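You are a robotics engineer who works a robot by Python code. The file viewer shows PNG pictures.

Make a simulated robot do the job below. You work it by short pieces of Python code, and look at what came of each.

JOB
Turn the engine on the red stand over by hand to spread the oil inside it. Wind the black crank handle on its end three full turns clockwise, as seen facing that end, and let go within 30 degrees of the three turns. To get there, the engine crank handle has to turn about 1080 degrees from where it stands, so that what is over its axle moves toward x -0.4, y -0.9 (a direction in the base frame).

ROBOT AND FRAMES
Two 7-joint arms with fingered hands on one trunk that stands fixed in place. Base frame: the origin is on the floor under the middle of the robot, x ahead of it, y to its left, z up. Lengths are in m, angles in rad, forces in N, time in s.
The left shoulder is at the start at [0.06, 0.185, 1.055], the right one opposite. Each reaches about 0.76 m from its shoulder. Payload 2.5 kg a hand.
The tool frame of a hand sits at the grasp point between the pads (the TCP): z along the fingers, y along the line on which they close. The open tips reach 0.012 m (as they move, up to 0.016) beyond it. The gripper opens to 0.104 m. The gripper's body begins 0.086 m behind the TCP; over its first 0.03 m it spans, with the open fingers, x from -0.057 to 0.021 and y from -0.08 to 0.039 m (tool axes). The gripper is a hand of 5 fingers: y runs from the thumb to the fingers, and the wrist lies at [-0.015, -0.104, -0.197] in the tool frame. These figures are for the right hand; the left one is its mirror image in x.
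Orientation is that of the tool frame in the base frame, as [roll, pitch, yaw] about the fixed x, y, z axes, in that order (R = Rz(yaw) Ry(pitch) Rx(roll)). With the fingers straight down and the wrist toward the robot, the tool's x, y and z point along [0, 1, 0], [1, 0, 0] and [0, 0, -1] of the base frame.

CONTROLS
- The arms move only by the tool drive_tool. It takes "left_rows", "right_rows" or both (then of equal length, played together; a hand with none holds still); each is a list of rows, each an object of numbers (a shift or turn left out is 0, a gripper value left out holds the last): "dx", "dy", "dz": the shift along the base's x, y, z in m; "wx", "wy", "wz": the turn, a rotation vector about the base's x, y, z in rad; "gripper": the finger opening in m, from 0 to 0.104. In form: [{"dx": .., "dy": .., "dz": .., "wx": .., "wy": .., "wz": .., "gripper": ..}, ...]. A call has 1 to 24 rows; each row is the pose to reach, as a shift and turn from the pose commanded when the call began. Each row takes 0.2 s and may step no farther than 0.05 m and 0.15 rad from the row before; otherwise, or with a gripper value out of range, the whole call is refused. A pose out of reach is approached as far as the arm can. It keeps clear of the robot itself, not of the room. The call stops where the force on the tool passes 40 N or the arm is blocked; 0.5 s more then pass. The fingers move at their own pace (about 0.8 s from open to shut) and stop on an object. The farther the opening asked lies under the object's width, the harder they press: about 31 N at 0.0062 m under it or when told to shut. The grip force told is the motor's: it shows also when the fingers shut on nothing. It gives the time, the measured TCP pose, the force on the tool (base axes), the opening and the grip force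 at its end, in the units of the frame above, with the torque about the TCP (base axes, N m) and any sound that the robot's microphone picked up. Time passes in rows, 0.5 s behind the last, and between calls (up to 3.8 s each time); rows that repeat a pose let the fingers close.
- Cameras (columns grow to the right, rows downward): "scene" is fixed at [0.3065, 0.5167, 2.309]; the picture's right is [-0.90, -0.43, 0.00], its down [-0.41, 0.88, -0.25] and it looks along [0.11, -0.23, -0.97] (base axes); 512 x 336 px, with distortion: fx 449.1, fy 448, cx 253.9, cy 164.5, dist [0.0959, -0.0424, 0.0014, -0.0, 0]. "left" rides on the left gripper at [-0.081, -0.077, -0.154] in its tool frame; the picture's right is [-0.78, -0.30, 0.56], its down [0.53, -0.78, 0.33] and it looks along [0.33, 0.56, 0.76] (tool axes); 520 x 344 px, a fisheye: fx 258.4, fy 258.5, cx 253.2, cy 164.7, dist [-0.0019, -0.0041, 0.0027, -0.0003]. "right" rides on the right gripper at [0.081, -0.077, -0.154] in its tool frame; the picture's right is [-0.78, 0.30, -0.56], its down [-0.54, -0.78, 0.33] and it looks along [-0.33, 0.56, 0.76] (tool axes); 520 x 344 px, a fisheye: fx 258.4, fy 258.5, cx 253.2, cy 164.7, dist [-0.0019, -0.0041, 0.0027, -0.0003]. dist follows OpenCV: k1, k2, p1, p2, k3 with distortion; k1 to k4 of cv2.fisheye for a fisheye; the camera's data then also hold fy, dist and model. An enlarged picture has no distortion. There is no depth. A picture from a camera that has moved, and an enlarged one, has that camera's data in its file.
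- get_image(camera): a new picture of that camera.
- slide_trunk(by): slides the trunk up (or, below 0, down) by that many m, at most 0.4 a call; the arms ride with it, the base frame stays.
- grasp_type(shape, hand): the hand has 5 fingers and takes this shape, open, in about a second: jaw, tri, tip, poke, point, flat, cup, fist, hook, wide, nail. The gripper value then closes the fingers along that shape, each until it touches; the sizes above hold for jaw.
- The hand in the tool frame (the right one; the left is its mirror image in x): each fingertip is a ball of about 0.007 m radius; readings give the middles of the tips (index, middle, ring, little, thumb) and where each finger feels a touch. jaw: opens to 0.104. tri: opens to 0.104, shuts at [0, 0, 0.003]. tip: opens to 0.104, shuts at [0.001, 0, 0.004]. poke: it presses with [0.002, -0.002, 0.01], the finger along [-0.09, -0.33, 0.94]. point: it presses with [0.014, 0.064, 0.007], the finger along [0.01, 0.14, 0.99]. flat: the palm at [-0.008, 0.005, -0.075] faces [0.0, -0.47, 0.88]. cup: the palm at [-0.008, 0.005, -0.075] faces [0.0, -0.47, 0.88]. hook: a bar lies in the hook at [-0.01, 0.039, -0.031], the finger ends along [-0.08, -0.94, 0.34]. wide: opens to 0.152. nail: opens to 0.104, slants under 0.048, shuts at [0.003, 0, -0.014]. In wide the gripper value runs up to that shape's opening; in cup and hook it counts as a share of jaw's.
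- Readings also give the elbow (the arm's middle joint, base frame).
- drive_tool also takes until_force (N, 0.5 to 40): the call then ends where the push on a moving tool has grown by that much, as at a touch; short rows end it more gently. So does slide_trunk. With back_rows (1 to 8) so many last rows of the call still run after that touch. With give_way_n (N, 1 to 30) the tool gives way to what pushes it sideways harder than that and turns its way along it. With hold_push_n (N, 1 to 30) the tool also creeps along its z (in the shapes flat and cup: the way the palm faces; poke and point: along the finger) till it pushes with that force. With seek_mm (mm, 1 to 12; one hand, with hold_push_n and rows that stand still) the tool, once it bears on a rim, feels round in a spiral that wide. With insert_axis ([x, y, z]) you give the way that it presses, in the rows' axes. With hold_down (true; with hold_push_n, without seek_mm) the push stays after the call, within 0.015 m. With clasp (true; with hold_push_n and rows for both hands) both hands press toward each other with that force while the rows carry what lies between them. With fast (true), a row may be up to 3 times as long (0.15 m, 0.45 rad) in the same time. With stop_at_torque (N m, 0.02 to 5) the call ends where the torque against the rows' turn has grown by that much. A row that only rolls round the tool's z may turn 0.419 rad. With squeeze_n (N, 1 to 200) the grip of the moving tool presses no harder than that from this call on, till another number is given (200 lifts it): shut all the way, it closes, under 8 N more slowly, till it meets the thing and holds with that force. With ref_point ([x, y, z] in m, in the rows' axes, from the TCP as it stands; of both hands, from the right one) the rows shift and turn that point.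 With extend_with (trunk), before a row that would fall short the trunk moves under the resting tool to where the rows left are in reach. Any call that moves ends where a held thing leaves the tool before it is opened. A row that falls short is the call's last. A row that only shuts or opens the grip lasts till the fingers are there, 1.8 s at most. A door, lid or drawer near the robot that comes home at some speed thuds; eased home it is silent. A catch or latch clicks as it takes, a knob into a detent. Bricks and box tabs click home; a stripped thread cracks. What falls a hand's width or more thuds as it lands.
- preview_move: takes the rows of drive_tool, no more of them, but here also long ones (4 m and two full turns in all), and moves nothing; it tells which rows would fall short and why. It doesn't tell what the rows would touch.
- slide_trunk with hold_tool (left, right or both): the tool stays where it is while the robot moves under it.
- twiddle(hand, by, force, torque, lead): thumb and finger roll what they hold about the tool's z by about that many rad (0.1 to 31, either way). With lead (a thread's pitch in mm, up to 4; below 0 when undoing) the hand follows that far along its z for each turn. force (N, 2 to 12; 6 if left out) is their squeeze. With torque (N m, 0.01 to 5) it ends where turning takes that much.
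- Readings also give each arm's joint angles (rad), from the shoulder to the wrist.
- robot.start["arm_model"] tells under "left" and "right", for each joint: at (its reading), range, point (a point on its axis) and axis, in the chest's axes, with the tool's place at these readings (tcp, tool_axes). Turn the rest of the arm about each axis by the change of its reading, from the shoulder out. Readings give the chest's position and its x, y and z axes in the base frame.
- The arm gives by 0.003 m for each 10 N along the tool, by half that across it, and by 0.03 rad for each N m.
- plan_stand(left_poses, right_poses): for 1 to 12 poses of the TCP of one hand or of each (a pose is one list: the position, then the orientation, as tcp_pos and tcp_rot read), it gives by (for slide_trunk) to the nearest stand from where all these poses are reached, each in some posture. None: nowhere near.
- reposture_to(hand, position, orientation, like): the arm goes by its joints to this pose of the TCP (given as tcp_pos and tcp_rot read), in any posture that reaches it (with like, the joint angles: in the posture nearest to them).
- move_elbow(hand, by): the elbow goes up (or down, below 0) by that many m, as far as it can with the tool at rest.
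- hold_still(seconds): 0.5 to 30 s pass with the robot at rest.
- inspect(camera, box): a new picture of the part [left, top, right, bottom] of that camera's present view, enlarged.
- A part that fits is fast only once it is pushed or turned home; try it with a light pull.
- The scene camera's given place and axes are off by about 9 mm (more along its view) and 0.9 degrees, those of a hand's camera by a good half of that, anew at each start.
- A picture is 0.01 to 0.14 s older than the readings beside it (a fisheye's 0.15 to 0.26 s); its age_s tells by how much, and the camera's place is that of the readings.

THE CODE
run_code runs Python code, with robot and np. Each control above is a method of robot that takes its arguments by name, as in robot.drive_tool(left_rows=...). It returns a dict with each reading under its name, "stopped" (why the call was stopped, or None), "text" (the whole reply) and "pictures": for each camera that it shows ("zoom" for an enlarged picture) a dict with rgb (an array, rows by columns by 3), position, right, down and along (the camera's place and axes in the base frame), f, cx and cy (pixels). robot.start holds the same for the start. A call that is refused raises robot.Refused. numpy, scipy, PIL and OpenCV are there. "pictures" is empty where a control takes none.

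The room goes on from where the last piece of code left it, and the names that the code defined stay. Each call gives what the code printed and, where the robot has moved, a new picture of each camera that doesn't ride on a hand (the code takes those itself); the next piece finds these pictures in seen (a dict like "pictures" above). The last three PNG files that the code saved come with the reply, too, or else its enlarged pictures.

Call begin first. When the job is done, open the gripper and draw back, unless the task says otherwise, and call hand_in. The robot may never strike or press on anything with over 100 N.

Request:
begin()

```text
The code runs in /workdir/runs/start0.
clock: 0.0
left_tcp_pos: [0.3578, 0.3735, 0.9291]
left_tcp_rot: [-3.14, -0.002, 1.571]
left_wrist_force: [-0.3, -0.5, -0.8]
left_wrist_torque: [0.01, 0.03, 0.03]
left_grip_width: 0.1036
left_grasp_force: 0.1
left_shape: jaw
left_fingertips: [[-0.0061, 0.0579, 0.0028], [0.0113, 0.0589, 0.0042], [0.0276, 0.0597, 0.0003], [0.0435, 0.0562, -0.0189], [-0.0006, -0.0597, 0.0023]]
left_joint angles: [0.087, 1.03, 0.648, 2.142, 1.192, -1.824, 0.209]
left_elbow: [0.0888, 0.4228, 0.9268]
right_tcp_pos: [0.5322, 0.0133, 1.0068]
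right_tcp_rot: [-3.141, -0.002, 1.572]
right_wrist_force: [0.8, -0.5, -0.4]
right_wrist_torque: [0.01, -0.01, 0.01]
right_grip_width: 0.1034
right_grasp_force: 0.0
right_shape: jaw
right_fingertips: [[0.0061, 0.0571, 0.0034], [-0.0109, 0.0589, 0.0041], [-0.0279, 0.0595, -0.0004], [-0.0422, 0.0572, -0.0189], [-0.0004, -0.0601, 0.0023]]
right_joint angles: [1.848, 0.229, -1.412, 1.368, -1.936, 1.566, -2.03]
right_elbow: [0.3167, -0.2312, 1.1286]
trunk travel left (down, up): [-0.45, 0.49]
chest position: [0.0001, 0.0004, 1.055]
chest axes: [[1.0, 0.0004, 0.0], [-0.0004, 1.0, 0.0], [0.0, 0.0, 1.0]]
at 0 s; pictures: scene
```

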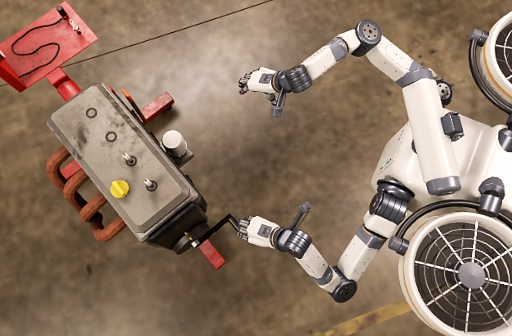

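```python
from PIL import Image
import json
print(robot.start.keys())
print(robot.start['arm_model'])
sc=robot.start['pictures']['scene']
print({k:v for k,v in sc.items() if k!='rgb'})
z=robot.inspect(camera='scene',box=[160,180,290,290])
zz=z['pictures']['zoom']
print({k:v for k,v in zz.items() if k!='rgb'}, zz['rgb'].shape)
Image.fromarray(zz['rgb']).save('z.png')
l=robot.get_image(camera='left')['pictures']['left']
print({k:v for k,v in l.items() if k!='rgb'})
Image.fromarray(l['rgb']).resize((1040,688),Image.LANCZOS).save('l.png')
r=robot.get_image(camera='right')['pictures']['right']
Image.fromarray(r['rgb']).resize((1040,688),Image.LANCZOS).save('r.png')
```

```text
dict_keys(['stopped', 'text', 'clock', 'left_tcp_pos', 'left_tcp_rot', 'left_wrist_force', 'left_wrist_torque', 'left_grip_width', 'left_grasp_force', 'left_shape', 'left_fingertips', 'left_joint angles', 'left_elbow', 'right_tcp_pos', 'right_tcp_rot', 'right_wrist_force', 'right_wrist_torque', 'right_grip_width', 'right_grasp_force', 'right_shape', 'right_fingertips', 'right_joint angles', 'right_elbow', 'trunk travel left (down, up)', 'chest position', 'chest axes', 'pictures', 'arm_model'])
{'left': {'at': [0.08779, 1.03009, 0.64822, 2.14134, 1.19171, -1.82369, 0.20996], 'range': [[-1.15192, 2.96706], [-0.40143, 2.56563], [-2.56563, 2.56563], [0.03491, 2.51327], [-2.86234, 2.86234], [-2.00713, 2.00713], [-3.00197, 3.00197]], 'point': [[0.06, 0.1262, 0.0], [0.06, 0.185, 0.0], [0.0637, 0.2544, -0.0415], [0.0872, 0.4227, -0.1267], [0.1464, 0.4237, -0.065], [0.2535, 0.3881, 0.0711], [0.2866, 0.3881, 0.0271]], 'axis': [[0.0, -1.0, 0.0], [0.9962, 0.0, 0.0876], [-0.0451, -0.8574, 0.5127], [0.6613, -0.4103, -0.6279], [-0.6058, 0.2015, -0.7697], [-0.1662, -0.9781, -0.1252], [-0.6017, -0.0001, 0.7987]], 'slides':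 [False, False, False, False, False, False, False], 'tcp': [0.3579, 0.3731, -0.1262], 'tool_axes': [[-0.0003, 1.0, -0.0001], [1.0, 0.0003, -0.0002], [-0.0002, -0.0001, -1.0]]}, 'right': {'at': [1.84848, 0.22881, -1.4118, 1.36869, -1.93574, 1.56591, -2.02999], 'range': [[-1.15192, 2.96706], [-0.40143, 2.56563], [-2.56563, 2.56563], [0.03491, 2.51327], [-2.86234, 2.86234], [-2.00713, 2.00713], [-3.00197, 3.00197]], 'point': [[0.06, -0.1262, 0.0], [0.06, -0.185, 0.0], [0.1359, -0.2034, 0.0216], [0.3163, -0.227, 0.0763], [0.3637, -0.1607, 0.1026], [0.4267, -0.0022, 0.1491], [0.4598, -0.0022, 0.1051]], 'axis': [[0.0, -1.0, 0.0], [0.2741, 0.0, -0.9617], [0.9366, -0.2269, 0.2669], [-0.3052, -0.1542, 0.9397], [0.3565, 0.8965, 0.2629], [-0.716, 0.4429, -0.5396], [0.6019, 0.0002, -0.7986]], 'slides': [False, False, False, False, False, False, False], 'tcp': [0.5312, 0.0128, -0.0482], 'tool_axes': [[-0.0004, 1.0, -0.0001], [1.0, 0.0004, 0.0001], [0.0001, -0.0001, -1.0]]}}
{'position': array([0.3065, 0.5167, 2.309 ]), 'right': array([-0.9046, -0.4262,  0.    ]), 'down': array([-0.4128,  0.8761, -0.249 ]), 'along': array([ 0.1061, -0.2252, -0.9685]), 'f': 449.1, 'cx': 253.9, 'cy': 164.5, 'fy': 448.0, 'dist': array([ 0.0959, -0.0424,  0.0014, -0.    ,  0.    ]), 'model': 'radial', 'age_s': 0.031}
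{'position': array([0.3065, 0.5167, 2.309 ]), 'right': array([-0.9046, -0.4262,  0.    ]), 'down': array([-0.4128,  0.8761, -0.249 ]), 'along': array([ 0.1061, -0.2252, -0.9685]), 'f': 1367.8, 'cx': 343.4, 'cy': -47.1, 'age_s': 0.031} (333, 512, 3)
{'position': array([0.28  , 0.2921, 1.084 ]), 'right': array([-0.2947, -0.7771, -0.5561]), 'down': array([-0.778 ,  0.5329, -0.3325]), 'along': array([ 0.5548,  0.3347, -0.7617]), 'f': 258.4, 'cx': 253.2, 'cy': 164.7, 'fy': 258.5, 'dist': array([-0.0019, -0.0041,  0.0027, -0.0003]), 'model': 'fisheye', 'age_s': 0.204}
at 0 s; pictures: z.png, l.png, r.png
```

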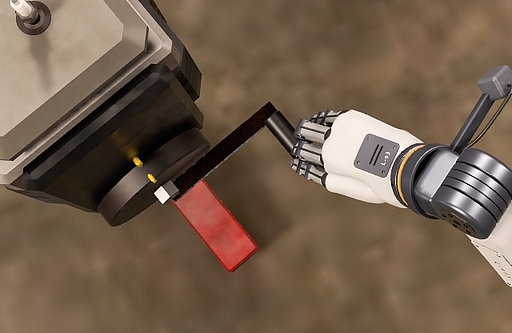

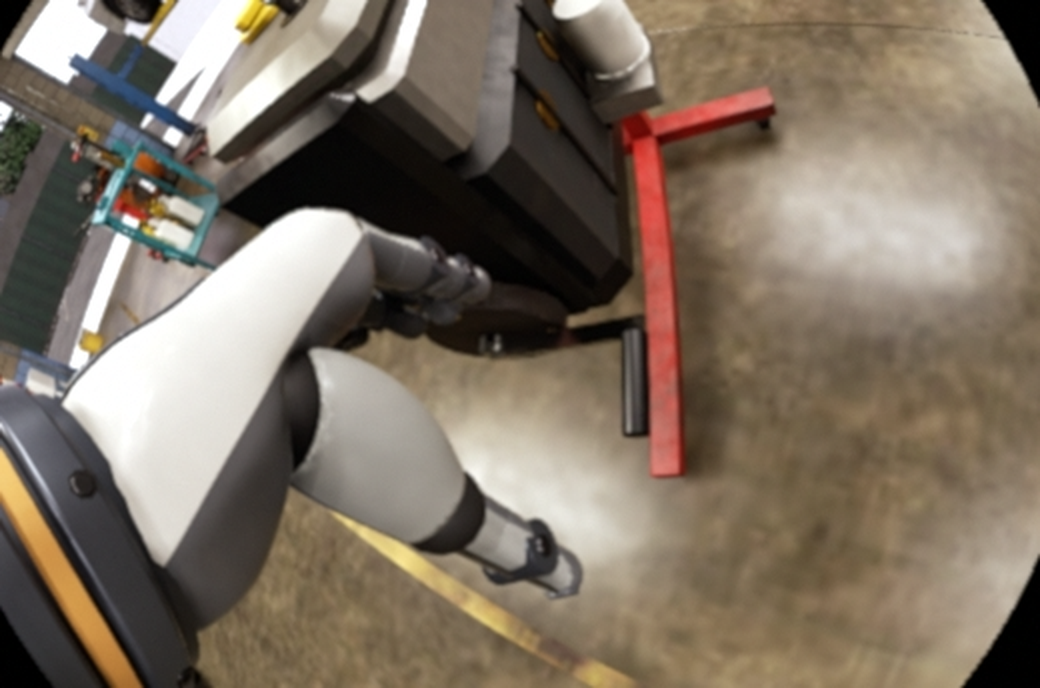

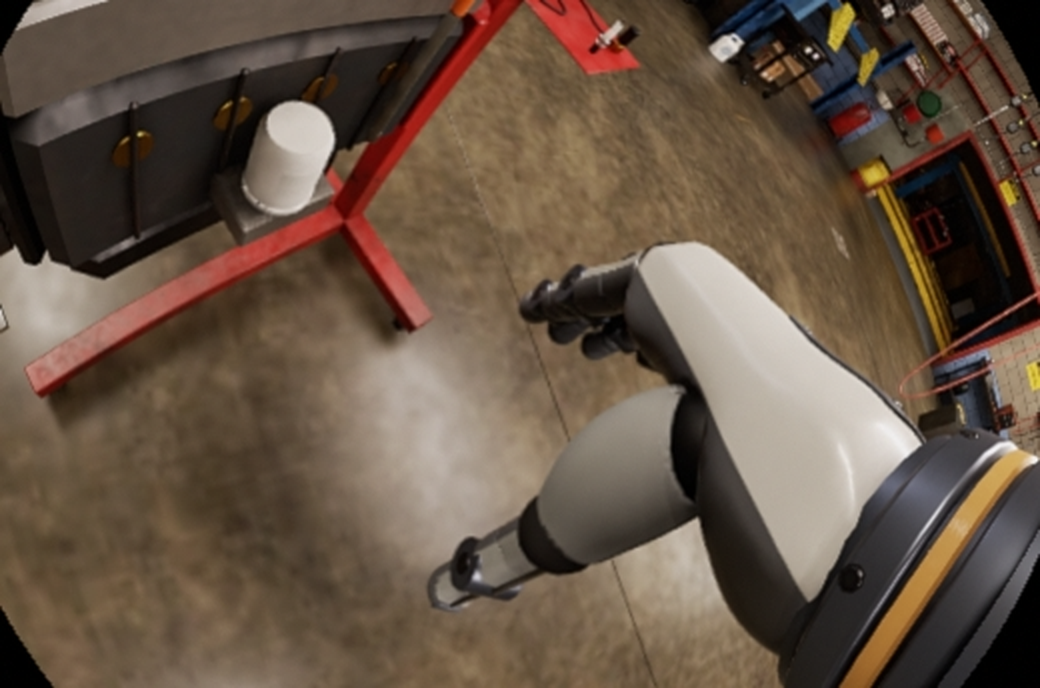

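```python
import cv2
from scipy.spatial.transform import Rotation as Rot
def ray(p,u,v):
    fx=p['f']; fy=p.get('fy',fx)
    if 'dist' in p and p.get('model')=='fisheye':
        K=np.array([[fx,0,p['cx']],[0,fy,p['cy']],[0,0,1.]])
        xd=(u-p['cx'])/fx; yd=(v-p['cy'])/fy
        td=np.hypot(xd,yd); th=td; k=p['dist']
        for i in range(20):
            th=td/(1+k[0]*th**2+k[1]*th**4+k[2]*th**6+k[3]*th**8)
        d=np.array([np.sin(th)*xd/max(td,1e-9),np.sin(th)*yd/max(td,1e-9),np.cos(th)])
    elif 'dist' in p:
        K=np.array([[fx,0,p['cx']],[0,fy,p['cy']],[0,0,1.]])
        x,y=cv2.undistortPoints(np.array([[[u,v]]],float),K,np.array(p['dist'],float))[0,0]
        d=np.array([x,y,1.])
    else:
        d=np.array([(u-p['cx'])/fx,(v-p['cy'])/fy,1.])
    w=d[0]*np.array(p['right'])+d[1]*np.array(p['down'])+d[2]*np.array(p['along'])
    return np.array(p['position'],float),w/np.linalg.norm(w)
def proj(p,X):
    X=np.array(X,float)-p['position']
    c=np.array([X@p['right'],X@p['down'],X@p['along']])
    fx=p['f']; fy=p.get('fy',fx)
    if p.get('model')=='fisheye':
        r=np.hypot(c[0],c[1]); th=np.arctan2(r,c[2]); k=p['dist']
        td=th*(1+k[0]*th**2+k[1]*th**4+k[2]*th**6+k[3]*th**8)
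        return np.array([p['cx']+fx*td*c[0]/r,p['cy']+fy*td*c[1]/r])
    x,y=c[:2]/c[2]
    if 'dist' in p:
        k1,k2,p1,p2,k3=p['dist']; r2=x*x+y*y; s=1+k1*r2+k2*r2*r2+k3*r2**3
        x,y=x*s+2*p1*x*y+p2*(r2+2*x*x), y*s+p1*(r2+2*y*y)+2*p2*x*y
    return np.array([p['cx']+fx*x,p['cy']+fy*y])
def tri(rays):
    A=np.zeros((3,3));b=np.zeros(3)
    for o,d in rays:
        M=np.eye(3)-np.outer(d,d);A+=M;b+=M@o
    X=np.linalg.solve(A,b)
    return X,[round(float(np.linalg.norm(np.cross(X-o,d))),4) for o,d in rays]
def save(p,name,s=2,gam=1.0):
    a=p['rgb']
    if gam!=1: a=(255*(a/255.)**gam).astype(np.uint8)
    Image.fromarray(a).resize((a.shape[1]*s,a.shape[0]*s),Image.LANCZOS).save(name)
zl0=robot.inspect(camera='left',box=[200,120,350,240])['pictures']['zoom']
zs0=robot.inspect(camera='scene',box=[170,195,260,265])['pictures']['zoom']
print(zl0['rgb'].shape,zs0['rgb'].shape)
save(zl0,'a.png',2,0.6);save(zs0,'b.png',2,0.6)
```

```text
(520, 520, 3) (333, 512, 3)
at 0 s; pictures: a.png, b.png
```

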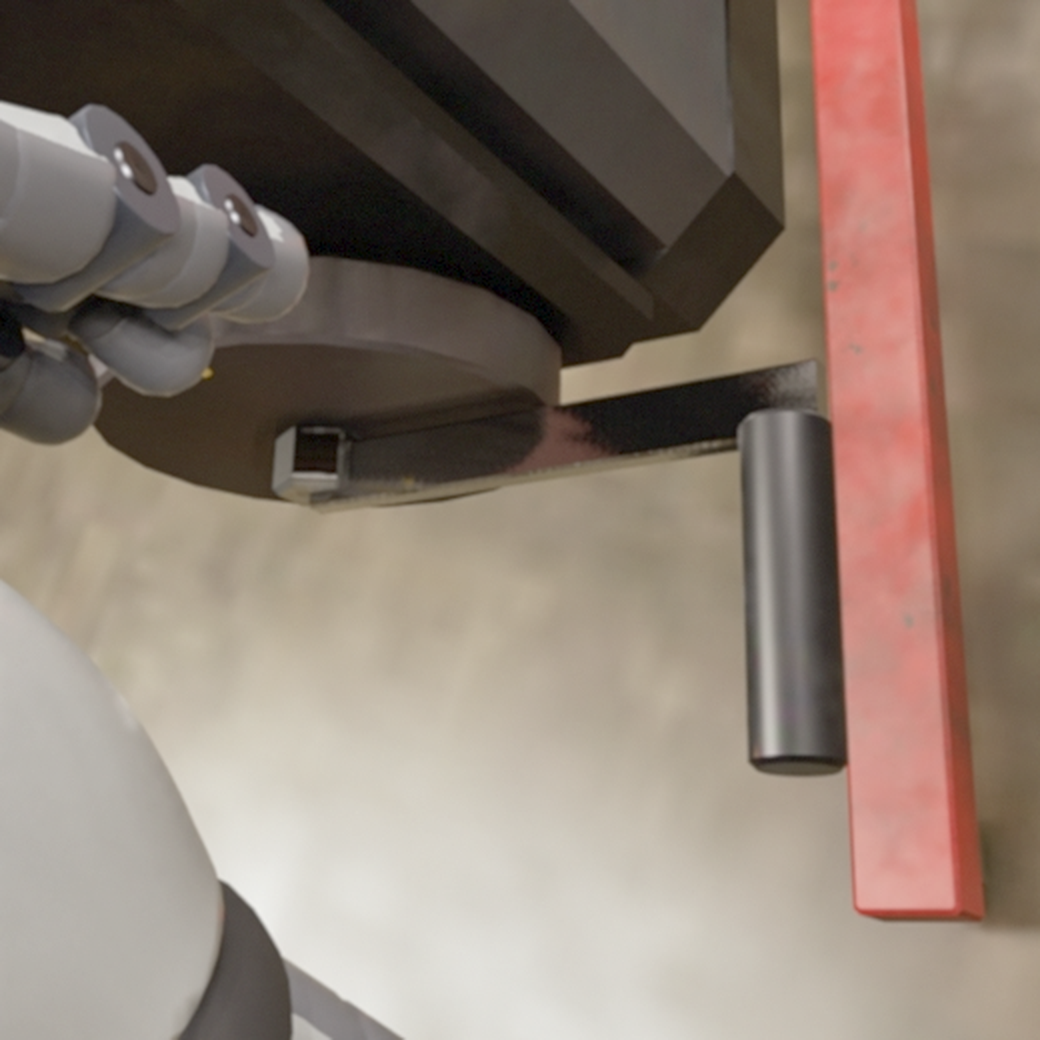

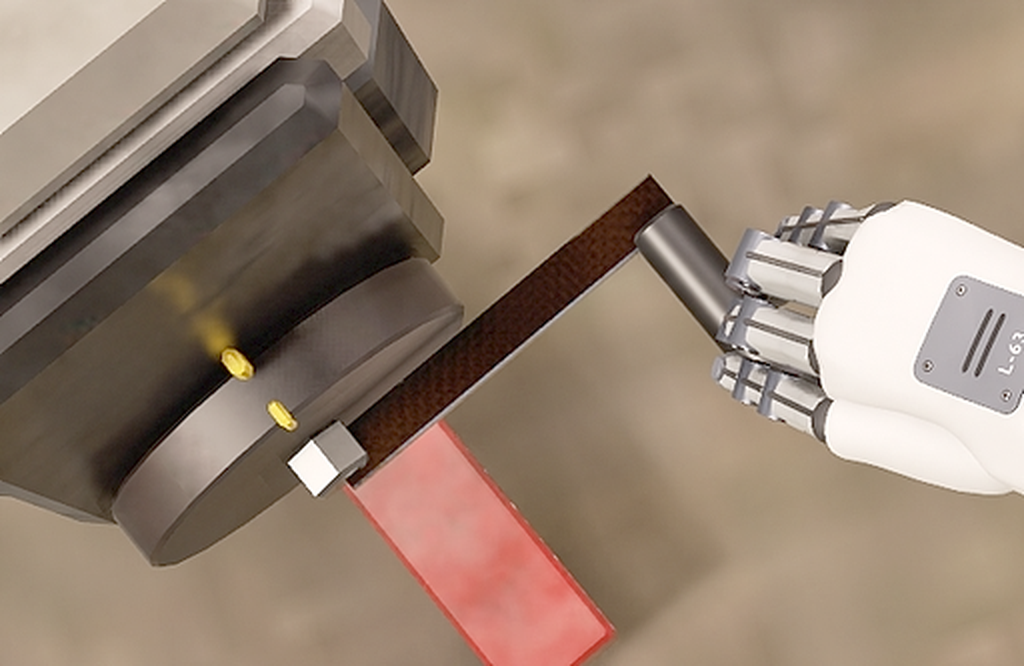

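```python
def R2(p,u,v,s=2): return ray(p,(u+.5)/s-.5,(v+.5)/s-.5)
print('hub',tri([R2(zl0,310,465),R2(zs0,328,460)]))
print('grip root',tri([R2(zl0,787,425),R2(zs0,660,228)]))
print('arm corner',tri([R2(zl0,814,360),R2(zs0,650,176)]))
print('yellow',tri([R2(zl0,207,374),R2(zs0,290,424)]))
print('stand end',tri([R2(zl0,957,908),R2(zs0,612,636)]))
for k in ['position','right','down','along','f','cx','cy']: print(k,zl0[k],zs0[k])
```

```text
hub (array([0.54968014, 0.48642767, 0.69971229]), [0.005, 0.005])
grip root (array([0.47486707, 0.35587565, 0.70429125]), [0.0053, 0.0053])
arm corner (array([0.48567801, 0.34101818, 0.70725312]), [0.0042, 0.0042])
yellow (array([0.55981568, 0.4819278 , 0.75090535]), [0.0045, 0.0045])
stand end (array([0.47143178, 0.49308833, 0.12209928]), [0.0082, 0.0082])
position [0.28   0.2921 1.084 ] [0.3065 0.5167 2.309 ]
right [-0.2947 -0.7771 -0.5561] [-0.9046 -0.4262  0.    ]
down [-0.778   0.5329 -0.3325] [-0.4128  0.8761 -0.249 ]
along [ 0.5548  0.3347 -0.7617] [ 0.1061 -0.2252 -0.9685]
f 837.9 2141.4
cx 179.9 440.6
cy 204.5 -145.1
at 0 s; pictures: none, as the robot has not moved
```

```python
state={'r':robot.start}
def pose(h='left',r=None):
    r=r or state['r']
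    return np.array(r[h+'_tcp_pos']),Rot.from_euler('xyz',r[h+'_tcp_rot'])
def show(r,h='left'):
    state['r']=r
    print('t',r['clock'],'stop',r['stopped'],'pos',r[h+'_tcp_pos'],'rot',r[h+'_tcp_rot'],'F',r[h+'_wrist_force'],'T',r[h+'_wrist_torque'],'w',r[h+'_grip_width'],'gf',r[h+'_grasp_force'])
    print('   q',r[h+'_joint angles'],'elbow',r[h+'_elbow'],'chest',r['chest position'])
def row(d,w=(0,0,0),g=None):
    o=dict(dx=float(d[0]),dy=float(d[1]),dz=float(d[2]),wx=float(w[0]),wy=float(w[1]),wz=float(w[2]))
    if g is not None:o['gripper']=float(g)
    return o
def lin_rows(d,w=(0,0,0),step=0.025,astep=0.1,g=None):
    d=np.array(d,float);w=np.array(w,float)
    n=int(max(1,np.ceil(np.linalg.norm(d)/step),np.ceil(np.linalg.norm(w)/astep)))
    return [row(d*(i+1)/n,w*(i+1)/n,g) for i in range(n)]
def move(d,w=(0,0,0),h='left',step=0.025,astep=0.1,g=None,**kw):
    r=robot.drive_tool(**{h+'_rows':lin_rows(d,w,step,astep,g)},**kw); show(r,h); return r
def zoom_at(cam,X,half):
    p=robot.get_image(camera=cam)['pictures'][cam]
    u,v=proj(p,X)
    H,W=p['rgb'].shape[:2]
    box=[int(max(0,u-half)),int(max(0,v-half)),int(min(W,u+half)),int(min(H,v+half))]
    return p,robot.inspect(camera=cam,box=box)['pictures']['zoom']
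r=move([-0.07,0.10,0.0])
print(r['text'])
mid=np.array([0.50,0.43,0.70])
p1,zl1=zoom_at('left',mid,65)
save(p1,'a.png');save(zl1,'b.png',2,0.6)
zs1=robot.inspect(camera='scene',box=[170,195,260,265])['pictures']['zoom'];save(zs1,'c.png',2,0.6)
```

```text
t 1.5 stop None pos [0.2873, 0.4741, 0.9301] rot [3.141, 0.0, 1.571] F [0.1, -0.2, -0.3] T [-0.03, 0.0, 0.02] w 0.1036 gf 0.2
   q [-0.347, 1.007, 1.229, 1.923, 1.344, -1.817, -0.187] elbow [0.0197, 0.4246, 0.9325] chest [0.0002, 0.0004, 1.0547]
clock: 1.5
left_tcp_pos: [0.2873, 0.4741, 0.9301]
left_tcp_rot: [3.141, 0.0, 1.571]
left_wrist_force: [0.1, -0.2, -0.3]
left_wrist_torque: [-0.03, 0.0, 0.02]
left_grip_width: 0.1036
left_grasp_force: 0.2
left_shape: jaw
left_fingertips: [[-0.0061, 0.0579, 0.0028], [0.0113, 0.0589, 0.0042], [0.0276, 0.0597, 0.0003], [0.0435, 0.0562, -0.0189], [-0.0006, -0.0597, 0.0023]]
left_joint angles: [-0.347, 1.007, 1.229, 1.923, 1.344, -1.817, -0.187]
left_elbow: [0.0197, 0.4246, 0.9325]
right_tcp_pos: [0.5323, 0.0132, 1.0067]
right_tcp_rot: [-3.141, -0.002, 1.572]
right_wrist_force: [0.3, 0.0, 0.0]
right_wrist_torque: [-0.04, 0.0, -0.01]
right_grip_width: 0.1034
right_grasp_force: 0.0
right_shape: jaw
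right_fingertips: [[0.0061, 0.0571, 0.0034], [-0.0109, 0.0589, 0.0041], [-0.0279, 0.0595, -0.0004], [-0.0422, 0.0572, -0.0189], [-0.0004, -0.0601, 0.0023]]
right_joint angles: [1.848, 0.229, -1.412, 1.368, -1.936, 1.566, -2.032]
right_elbow: [0.3167, -0.2312, 1.1286]
left joints allow a turn about the tool's z of: [1.396, -1.396]
trunk travel left (down, up): [-0.45, 0.49]
chest position: [0.0002, 0.0004, 1.0547]
chest axes: [[1.0, 0.0, -0.0001], [0.0, 1.0, 0.0001], [0.0001, -0.0001, 1.0]]
at 2 s; pictures: scene, a.png, b.png, c.png
```

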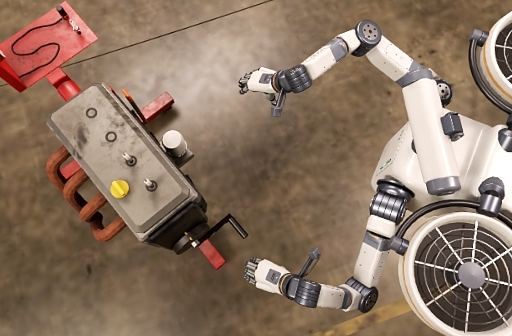

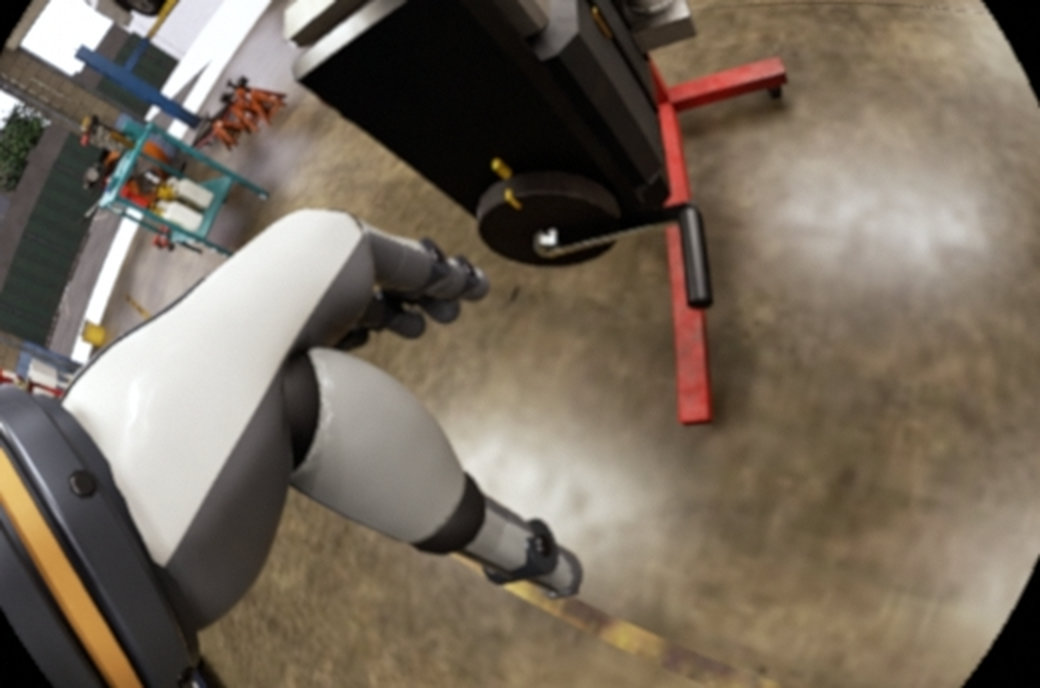

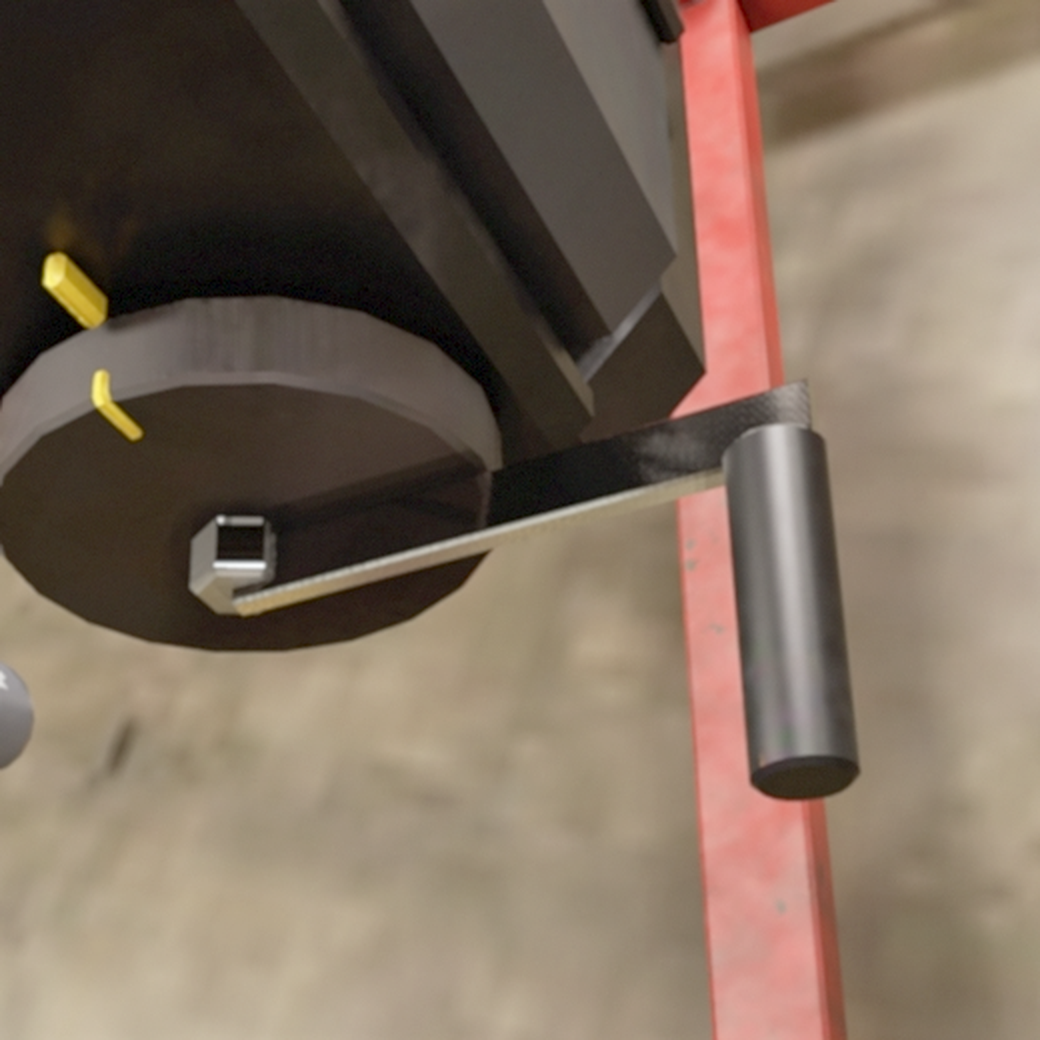

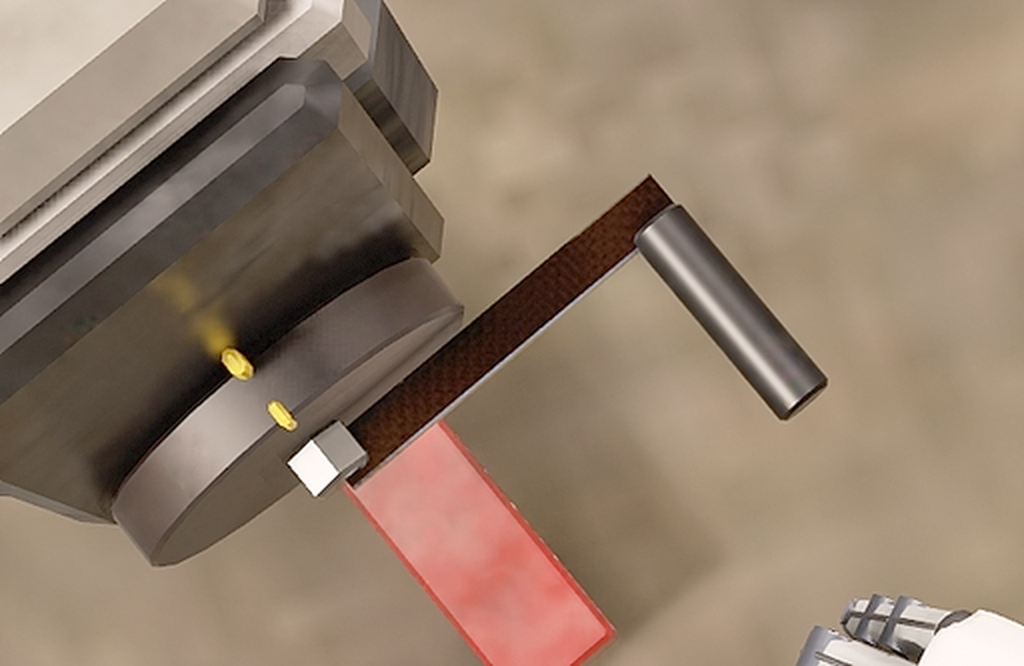

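```python
obs={
 'gend':[(zl0,797,765),(zl1,805,778),(zs1,807,400)],
 'corner':[(zl0,814,360),(zl1,806,379),(zs1,650,176)],
 'groot':[(zl0,787,428),(zl1,774,446),(zs1,660,226)],
 'armin':[(zl0,322,511),(zl1,243,614),(zs1,357,488)],
 'stand':[(zl0,957,908),(zs1,612,636)],
}
for k,o in obs.items():
    X,e=tri([R2(*a) for a in o]); X2,e2=tri([R2(*a) for a in o[:2]]); print(k,X.round(4),e,X2.round(4),e2)
am=robot.start['arm_model']['left']
q_at=np.array(am['at']);PT=np.array(am['point']);AX=np.array(am['axis']);AX/=np.linalg.norm(AX,axis=1)[:,None];RNG=np.array(am['range'])
tcp0=np.array(am['tcp']);R0=np.array(am['tool_axes']).T
def fk(q,chest_z=1.055,allp=False):
    R=np.eye(3);t=np.zeros(3);pts=[]
    for i in range(7):
        pts.append(R@PT[i]+t+[0,0,chest_z])
        Ri=Rot.from_rotvec(AX[i]*(q[i]-q_at[i])).as_matrix()
        t=t+R@(PT[i]-Ri@PT[i]);R=R@Ri
    out=(R@tcp0+t+[0,0,chest_z],R@R0)
    return out+(pts,) if allp else out
print(fk(r['left_joint angles'],allp=True))
```

```text
gend [0.3988 0.3915 0.702 ] [0.005, 0.0008, 0.005] [0.4076 0.3921 0.6854] [0.0001, 0.0001]
corner [0.486  0.3412 0.706 ] [0.0044, 0.0005, 0.0039] [0.4974 0.3395 0.6899] [0.0001, 0.0001]
groot [0.4747 0.3558 0.7052] [0.0046, 0.0006, 0.0047] [0.4847 0.3543 0.6911] [0.0006, 0.0006]
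armin [0.5364 0.4905 0.6955] [0.0053, 0.0006, 0.0057] [0.5506 0.4945 0.6795] [0.0, 0.0]
stand [0.4714 0.4931 0.1221] [0.0082, 0.0082] [0.4714 0.4931 0.1221] [0.0082, 0.0082]
(array([0.28747139, 0.47408734, 0.92995519]), array([[ 0.00145392,  0.99999643,  0.00226973],
       [ 0.99999703, -0.00144939, -0.00198685],
       [-0.00198361,  0.00227264, -0.99999548]]), [array([0.06  , 0.1262, 1.055 ]), array([0.06 , 0.185, 1.055]), array([0.04533387, 0.25341955, 1.01430639]), array([0.02269695, 0.42328311, 0.93202564]), array([0.07427896, 0.45763469, 0.99094758]), array([0.18260684, 0.48965643, 1.1269647 ]), array([0.21581939, 0.48950131, 1.08304987])])
at 2 s; pictures: none, as the robot has not moved
```

```python
from scipy.optimize import least_squares
a=np.array([0.902,-0.432,0]);a/=np.linalg.norm(a);up=np.array([0,0,1.]);rt=np.cross(a,up);lf=-rt
print(rt)
G0=np.array([0.403,0.392,0.695])+0.028*a; rad=0.15; C=G0-rad*rt
def circ(th,C=C,rad=rad): return C+rad*(np.cos(th)*rt-np.sin(th)*up)   # th clockwise from the right
def ori(phi,al,be=0):
    # phi=0: y left; phi=90: y up ; al tilt about x (z toward y) ; be tilt about y
    y=np.cos(phi)*lf+np.sin(phi)*up; z=a; x=np.cross(y,z)
    R=np.c_[x,y,z]
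    return R@Rot.from_rotvec([0,be,0]).as_matrix()@Rot.from_rotvec([-al,0,0]).as_matrix()
def rodr(k,t):
    K=np.array([[0,-k[2],k[1]],[k[2],0,-k[0]],[-k[1],k[0],0]]);return np.eye(3)+np.sin(t)*K+(1-np.cos(t))*K@K
def fkj(q,cz):
    R=np.eye(3);t=np.zeros(3);P=[];A=[]
    for i in range(7):
        P.append(R@PT[i]+t);A.append(R@AX[i])
        Ri=rodr(AX[i],q[i]-q_at[i]);t=t+R@(PT[i]-Ri@PT[i]);R=R@Ri
    p=R@tcp0+t;P=np.array(P);A=np.array(A)
    J=np.r_[np.cross(A,p-P).T,A.T]
    return p+[0,0,cz],R@R0,J,P+[0,0,cz]
midq=RNG.mean(1);hw=(RNG[:,1]-RNG[:,0])/2
def ik(p,R,q,cz,it=40):
    q=q.copy()
    for i in range(it):
        pp,RR,J,P=fkj(q,cz)
        e=np.r_[p-pp,0.3*Rot.from_matrix(R@RR.T).as_rotvec()];J=J*np.r_[1,1,1,.3,.3,.3][:,None]
        Jp=J.T@np.linalg.inv(J@J.T+1e-4*np.eye(6))
        u=(q-midq)/hw; g=-0.3*u**5
        N=np.eye(7)-np.linalg.pinv(J)@J
        dq=Jp@e+(N@g if i<it-8 else 0)
        m=np.abs(dq).max()
        if m>0.3:dq*=0.3/m
        q=np.clip(q+dq,RNG[:,0],RNG[:,1])
    pp,RR,J,P=fkj(q,cz)
    return q,np.linalg.norm(np.r_[p-pp,0.3*Rot.from_matrix(R@RR.T).as_rotvec()]),P
def evalc(orif,cz,n=12,verbose=False):
    q=np.array([0.3,0.8,0,1.5,0,0,0.]);q,e,P=ik(circ(np.pi/2),orif(np.pi/2),q,cz,80)
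    E=[];Q=[]
    for th in np.pi/2+np.arange(n)*2*np.pi/n:
        q,e,P=ik(circ(th),orif(th),q,cz,25);E.append(e);Q.append(q)
        if verbose:print(int(np.degrees(th))%360,q.round(2),round(e,4),P[3].round(2),P[5].round(2))
    Q=np.array(Q);mg=np.minimum(Q-RNG[:,0],RNG[:,1]-Q).min(0)
    return max(E),mg
import time;t0=time.time()
for phi in [-30,0,30,60]:
  for al in [10,20]:
    for cz in [0.7,0.8,0.9]:
        e,mg=evalc(lambda th:ori(np.radians(phi),np.radians(al)),cz)
        print(phi,al,cz,round(e,4),mg.round(2))
print(time.time()-t0)
```

```text
[-0.43195076 -0.90189719  0.        ]
-30 10 0.7 0.0 [1.16 0.79 1.76 0.1  1.84 0.41 0.57]
-30 10 0.8 0.0 [1.   0.58 1.77 0.1  1.87 0.49 0.85]
-30 10 0.9 0.0206 [0.87 0.5  1.82 0.12 1.44 0.69 1.1 ]
-30 20 0.7 0.0 [1.26 0.7  1.76 0.07 2.04 0.21 0.4 ]
-30 20 0.8 0.0 [1.07 0.51 1.77 0.04 2.31 0.26 0.8 ]
-30 20 0.9 0.0 [0.92 0.42 1.82 0.13 1.91 0.49 1.11]
0 10 0.7 0.0 [1.   0.62 1.86 0.04 1.43 0.68 1.19]
0 10 0.8 0.1194 [0.14 0.   0.   0.13 1.79 1.25 0.31]
0 10 0.9 0.0425 [1.14 0.63 1.49 0.05 0.38 0.71 0.67]
0 20 0.7 0.0112 [1.07 0.52 1.82 0.   2.03 0.51 1.32]
0 20 0.8 0.0 [0.91 0.39 1.91 0.07 1.71 0.82 1.29]
0 20 0.9 0.0225 [0.87 0.28 1.81 0.06 1.75 1.2  1.07]
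30 10 0.7 0.0034 [1.   0.46 1.2  0.11 0.42 0.67 0.86]
30 10 0.8 0.0455 [0.73 0.72 1.83 0.   1.85 1.   1.02]
30 10 0.9 0.0979 [0.72 0.8  1.99 0.   1.95 0.83 1.05]
30 20 0.7 0.0 [0.97 0.5  1.91 0.16 2.03 1.25 1.33]
30 20 0.8 1.2642 [0.   0.09 0.   0.   0.   0.   0.36]
30 20 0.9 0.0876 [0.77 0.66 1.97 0.   1.79 0.81 1.23]
60 10 0.7 0.8742 [0.   0.   0.57 0.   0.95 0.   0.  ]
60 10 0.8 0.1061 [0.79 0.94 2.   0.07 2.2  0.6  1.34]
60 10 0.9 1.311 [0.   0.   0.25 0.   0.92 0.   0.  ]
60 20 0.7 1.1888 [0.   0.   0.31 0.   0.98 0.   0.  ]
60 20 0.8 0.105 [0.86 0.89 2.11 0.08 2.08 0.51 1.47]
60 20 0.9 1.2471 [0.   0.   0.51 0.   0.   0.   0.  ]
4.771030902862549
at 2 s; pictures: none, as the robot has not moved
```

```python
def P6(p,R): return [float(v) for v in np.r_[p,Rot.from_matrix(R).as_euler('xyz')]]
for name,f in [('c12',lambda th:ori(0,np.radians(12))),('var',lambda th:ori(0,np.radians(10-6*np.cos(th)))),('var-15',lambda th:ori(np.radians(-15),np.radians(10-6*np.cos(th))))]:
    print(name)
    evalc(f,0.76,12,True)
    ps=robot.plan_stand(left_poses=[P6(circ(th),f(th)) for th in np.arange(12)*np.pi/6])
    print(ps['text'] if isinstance(ps,dict) else ps)
```

```text
c12
90 [-0.16  0.6   0.44  1.48  1.09 -0.02  1.09] 0.0 [0.04 0.34 0.54] [0.28 0.46 0.53]
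119 [ 0.03  1.05 -0.08  1.1   1.23  0.26  1.46] 0.0 [0.08 0.42 0.63] [0.31 0.53 0.55]
149 [ 0.57  1.23 -0.72  0.82  1.04  0.31  1.95] 0.0 [0.13 0.43 0.68] [0.33 0.58 0.61]
180 [ 1.09  1.33 -1.26  0.8   0.92  0.24  2.24] 0.0 [0.14 0.44 0.73] [0.34 0.6  0.68]
210 [ 1.66  1.48 -1.69  1.06  1.09  0.03  2.08] 0.0 [0.1  0.45 0.76] [0.33 0.58 0.76]
240 [ 1.62  1.63 -1.43  1.43  0.7  -0.27  2.39] 0.0 [0.06 0.46 0.76] [0.31 0.53 0.81]
270 [ 1.88  1.77 -1.57  1.82  0.57 -0.55  2.52] 0.0 [0.03 0.45 0.75] [0.28 0.46 0.83]
299 [ 2.12  1.89 -1.79  2.17  0.41 -0.78  2.64] 0.0 [0.01 0.45 0.72] [0.24 0.39 0.81]
330 [ 2.3   2.04 -2.14  2.42  0.12 -0.9   2.76] 0.0 [-0.01  0.43  0.68] [0.22 0.34 0.76]
0 [ 2.53  2.34 -2.56  2.43 -0.19 -0.79  2.66] 0.0 [-0.03  0.39  0.6 ] [0.21 0.32 0.68]
30 [ 2.62  2.57 -2.57  2.23 -0.36 -0.49  2.58] 0.0672 [-0.04  0.34  0.56] [0.22 0.36 0.63]
60 [ 2.79  2.57 -2.57  1.89 -0.24 -0.21  2.36] 0.0884 [0.   0.34 0.55] [0.24 0.42 0.59]
solution.py:74: UserWarning: Gimbal lock detected. Setting third angle to zero since it is not possible to uniquely determine all angles.
by: -0.4
var
90 [-0.21  0.71  0.36  1.45  1.1   0.06  1.2 ] 0.0 [0.04 0.37 0.56] [0.27 0.47 0.53]
119 [0.02 0.99 0.02 1.12 1.17 0.2  1.43] 0.0 [0.08 0.41 0.61] [0.31 0.52 0.55]
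149 [ 0.4   1.17 -0.39  0.9   1.15  0.2   1.67] 0.0 [0.12 0.43 0.66] [0.34 0.57 0.61]
180 [ 0.69  1.3  -0.65  0.9   1.23  0.08  1.7 ] 0.0 [0.13 0.44 0.7 ] [0.35 0.58 0.68]
210 [ 0.46  1.25  0.    1.12  1.01 -0.28  1.64] 0.0 [0.12 0.44 0.69] [0.34 0.57 0.76]
240 [ 0.28  1.19  0.4   1.44  0.83 -0.59  1.74] 0.0 [0.1  0.44 0.68] [0.31 0.52 0.81]
270 [ 0.22  1.03  0.63  1.79  0.74 -0.89  1.75] 0.0 [0.1  0.42 0.64] [0.27 0.47 0.83]
299 [ 0.17  0.81  0.74  2.12  0.68 -1.08  1.73] 0.0 [0.1  0.39 0.59] [0.24 0.41 0.81]
330 [ 0.04  0.52  0.79  2.35  0.63 -1.07  1.63] 0.0 [0.08 0.33 0.53] [0.22 0.37 0.76]
0 [-0.16  0.27  0.76  2.36  0.65 -0.82  1.43] 0.0 [0.03 0.27 0.5 ] [0.21 0.36 0.68]
30 [-0.28  0.22  0.69  2.15  0.77 -0.5   1.23] 0.0 [0.   0.26 0.5 ] [0.22 0.37 0.61]
60 [-0.28  0.39  0.58  1.82  0.98 -0.21  1.08] 0.0 [0.01 0.3  0.52] [0.24 0.41 0.55]
by: -0.4
var-15
90 [ 0.04  0.38  0.74  1.56  0.93 -0.58  1.09] 0.0 [0.09 0.3  0.51] [0.28 0.47 0.57]
119 [ 0.25  0.57  0.69  1.23  0.98 -0.56  1.02] 0.0 [0.13 0.34 0.55] [0.31 0.52 0.59]
149 [ 0.51  0.73  0.61  0.99  0.93 -0.6   1.02] 0.0 [0.17 0.37 0.6 ] [0.34 0.57 0.64]
180 [ 0.72  0.83  0.51  0.94  0.8  -0.72  1.15] 0.0 [0.19 0.39 0.64] [0.35 0.58 0.72]
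210 [ 0.8   0.88  0.46  1.1   0.69 -0.91  1.33] 0.0 [0.19 0.4  0.66] [0.34 0.57 0.8 ]
240 [ 0.76  0.91  0.47  1.4   0.66 -1.13  1.53] 0.0 [0.18 0.4  0.66] [0.31 0.52 0.85]
270 [ 0.6   0.91  0.55  1.75  0.7  -1.31  1.72] 0.0 [0.16 0.4  0.64] [0.28 0.47 0.87]
299 [ 0.35  0.85  0.69  2.09  0.73 -1.38  1.88] 0.0 [0.13 0.4  0.61] [0.24 0.41 0.84]
330 [ 0.13  0.63  0.77  2.34  0.68 -1.35  1.88] 0.0 [0.1  0.35 0.55] [0.22 0.37 0.79]
0 [-0.07  0.33  0.78  2.4   0.64 -1.13  1.69] 0.0 [0.06 0.29 0.51] [0.21 0.36 0.71]
30 [-0.18  0.21  0.75  2.22  0.69 -0.83  1.49] 0.0 [0.03 0.25 0.5 ] [0.22 0.37 0.64]
60 [-0.15  0.28  0.71  1.91  0.8  -0.62  1.32] 0.0 [0.04 0.27 0.5 ] [0.24 0.41 0.58]
by: -0.3
at 2 s; pictures: scene
```

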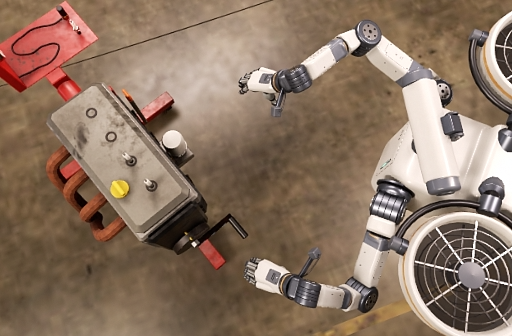

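```python
import warnings;warnings.filterwarnings('ignore')
PHI=np.radians(-15)
def OR(th): return ori(PHI,np.radians(10-6*np.cos(th)))
def rows_to(p,R,h='left',step=0.025,astep=0.1,g=None):
    p0,R0_=pose(h); return lin_rows(np.array(p)-p0,(Rot.from_matrix(R)*R0_.inv()).as_rotvec(),step,astep,g)
Ppre=G0-0.09*a+0.07*lf
rows=rows_to(Ppre+[0,0,0.3],OR(0));print(len(rows),rows[-1])
pv=robot.preview_move(left_rows=rows);print(pv['text'])
for s in np.linspace(0,1,6):
    p0,R0_=pose(); w=(Rot.from_matrix(OR(0))*R0_.inv()).as_rotvec()
    if s==0:q=np.array(state['r']['left_joint angles'])
    q,e,P=ik(p0+s*(Ppre+[0,0,0.3]-p0),(Rot.from_rotvec(w*s)*R0_).as_matrix(),q,1.055);print(q.round(2),round(e,4),P[3].round(2),P[5].round(2))
```

```text
21 {'dx': 0.09001892747541118, 'dy': 0.007813750416645449, 'dz': 0.06489999999999985, 'wx': -1.4930006317878521, 'wy': -0.7490388441223722, 'wz': 1.1289631117962773}
every row is in reach
left fingertips at the last pose, as now bent (base frame): [[0.402, 0.533, 0.984], [0.401, 0.53, 0.968], [0.396, 0.528, 0.951], [0.376, 0.529, 0.938], [0.359, 0.427, 1.009]]
[-0.58  1.04  1.33  1.92  1.43 -1.69 -0.16] 0.0 [-0.    0.43  0.95] [0.18 0.49 1.13]
[-0.51  0.99  1.34  1.83  1.5  -1.6   0.06] 0.0 [-0.    0.42  0.94] [0.17 0.52 1.11]
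[-0.44  0.9   1.32  1.81  1.53 -1.49  0.32] 0.0 [-0.    0.41  0.91] [0.15 0.53 1.09]
[-0.36  0.77  1.3   1.87  1.48 -1.36  0.62] 0.0 [0.   0.39 0.88] [0.14 0.52 1.06]
[-0.28  0.62  1.24  1.99  1.35 -1.22  0.98] 0.0 [0.01 0.36 0.85] [0.14 0.5  1.03]
[-0.18  0.48  1.15  2.13  1.1  -1.11  1.42] 0.0 [0.03 0.33 0.83] [0.16 0.46 1.01]
at 2 s; pictures: scene
```

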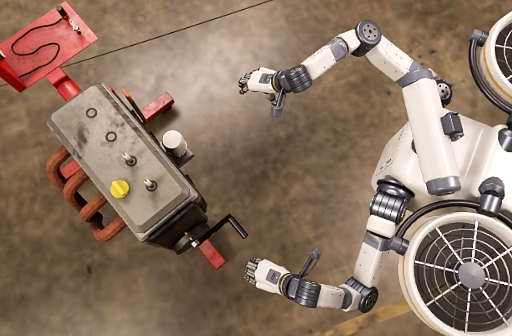

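```python
r=robot.drive_tool(left_rows=rows);show(r)
p2,zl2=zoom_at('left',mid,65)
save(p2,'a.png');save(zl2,'b.png',2,0.6)
```

```text
t 6.2 stop None pos [0.3784, 0.4796, 0.9947] rot [-1.635, 1.307, -2.017] F [-1.0, 0.6, -0.2] T [0.03, 0.0, -0.02] w 0.1036 gf 0.0
   q [-0.037, 0.422, 1.173, 2.131, 1.056, -1.237, 1.346] elbow [0.0597, 0.3121, 0.8163] chest [-0.0005, -0.0003, 1.0548]
at 6 s; pictures: scene, a.png, b.png
```

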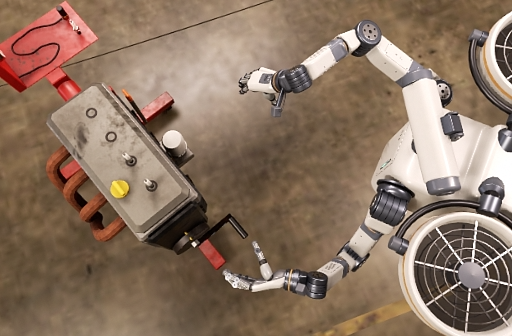

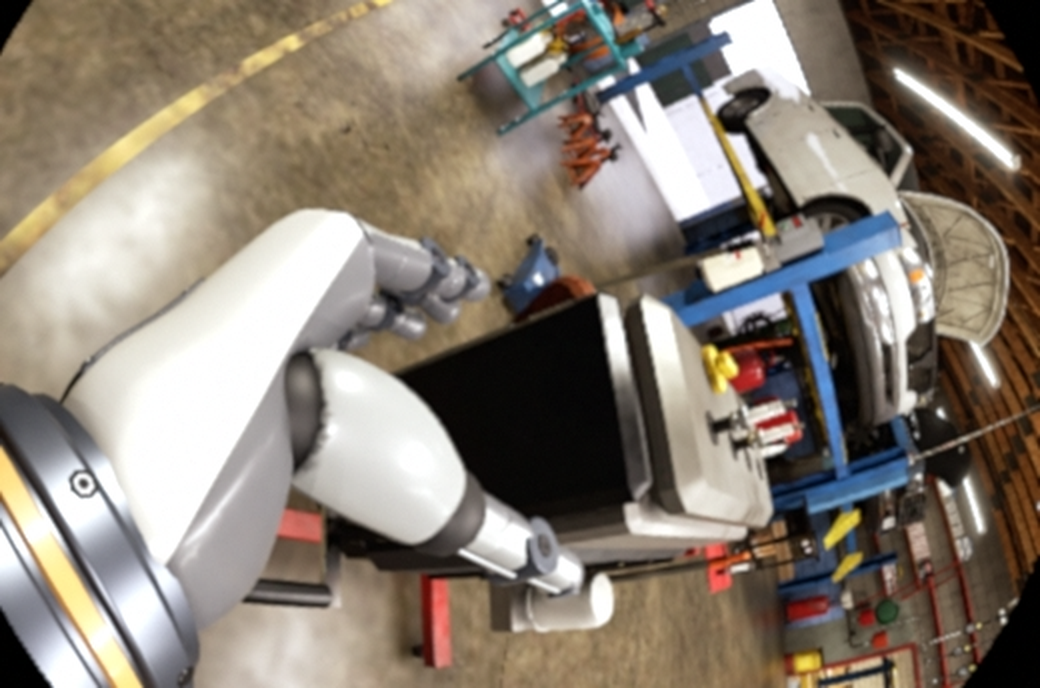

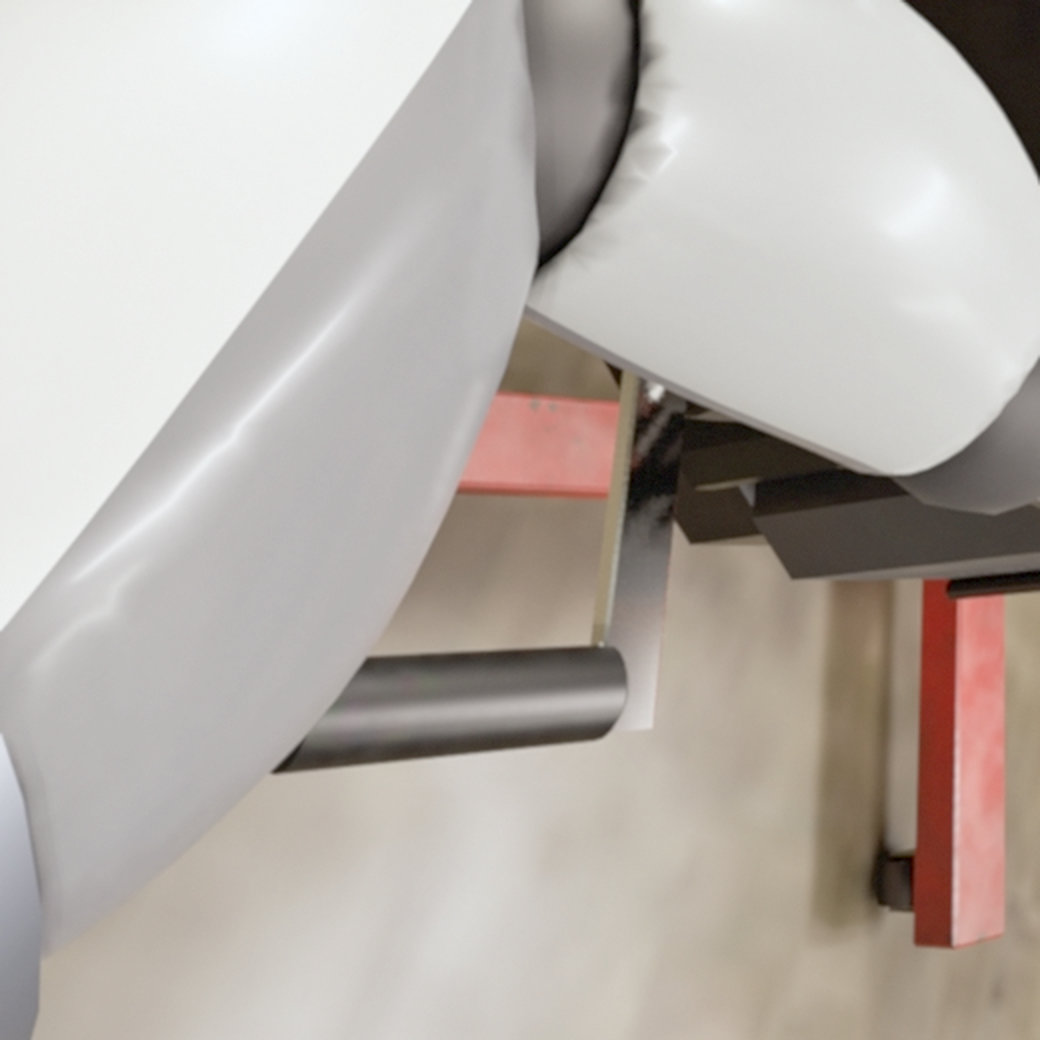

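```python
r=robot.slide_trunk(by=-0.2,until_force=8);show(r);print(r['right_tcp_pos'],r['right_wrist_force'])
p3=robot.get_image(camera='left')['pictures']['left'];save(p3,'a.png')
```

```text
t 19.1 stop None pos [0.3775, 0.4808, 0.7932] rot [-1.641, 1.307, -2.025] F [0.1, 0.2, -0.2] T [0.02, 0.02, 0.01] w 0.1036 gf 0.1
   q [-0.049, 0.415, 1.169, 2.128, 1.059, -1.222, 1.339] elbow [0.058, 0.3102, 0.6176] chest [0.0005, 0.0001, 0.8574]
[0.5307, 0.0132, 0.8078] [0.3, 1.2, 0.1]
at 19 s; pictures: scene, a.png
```

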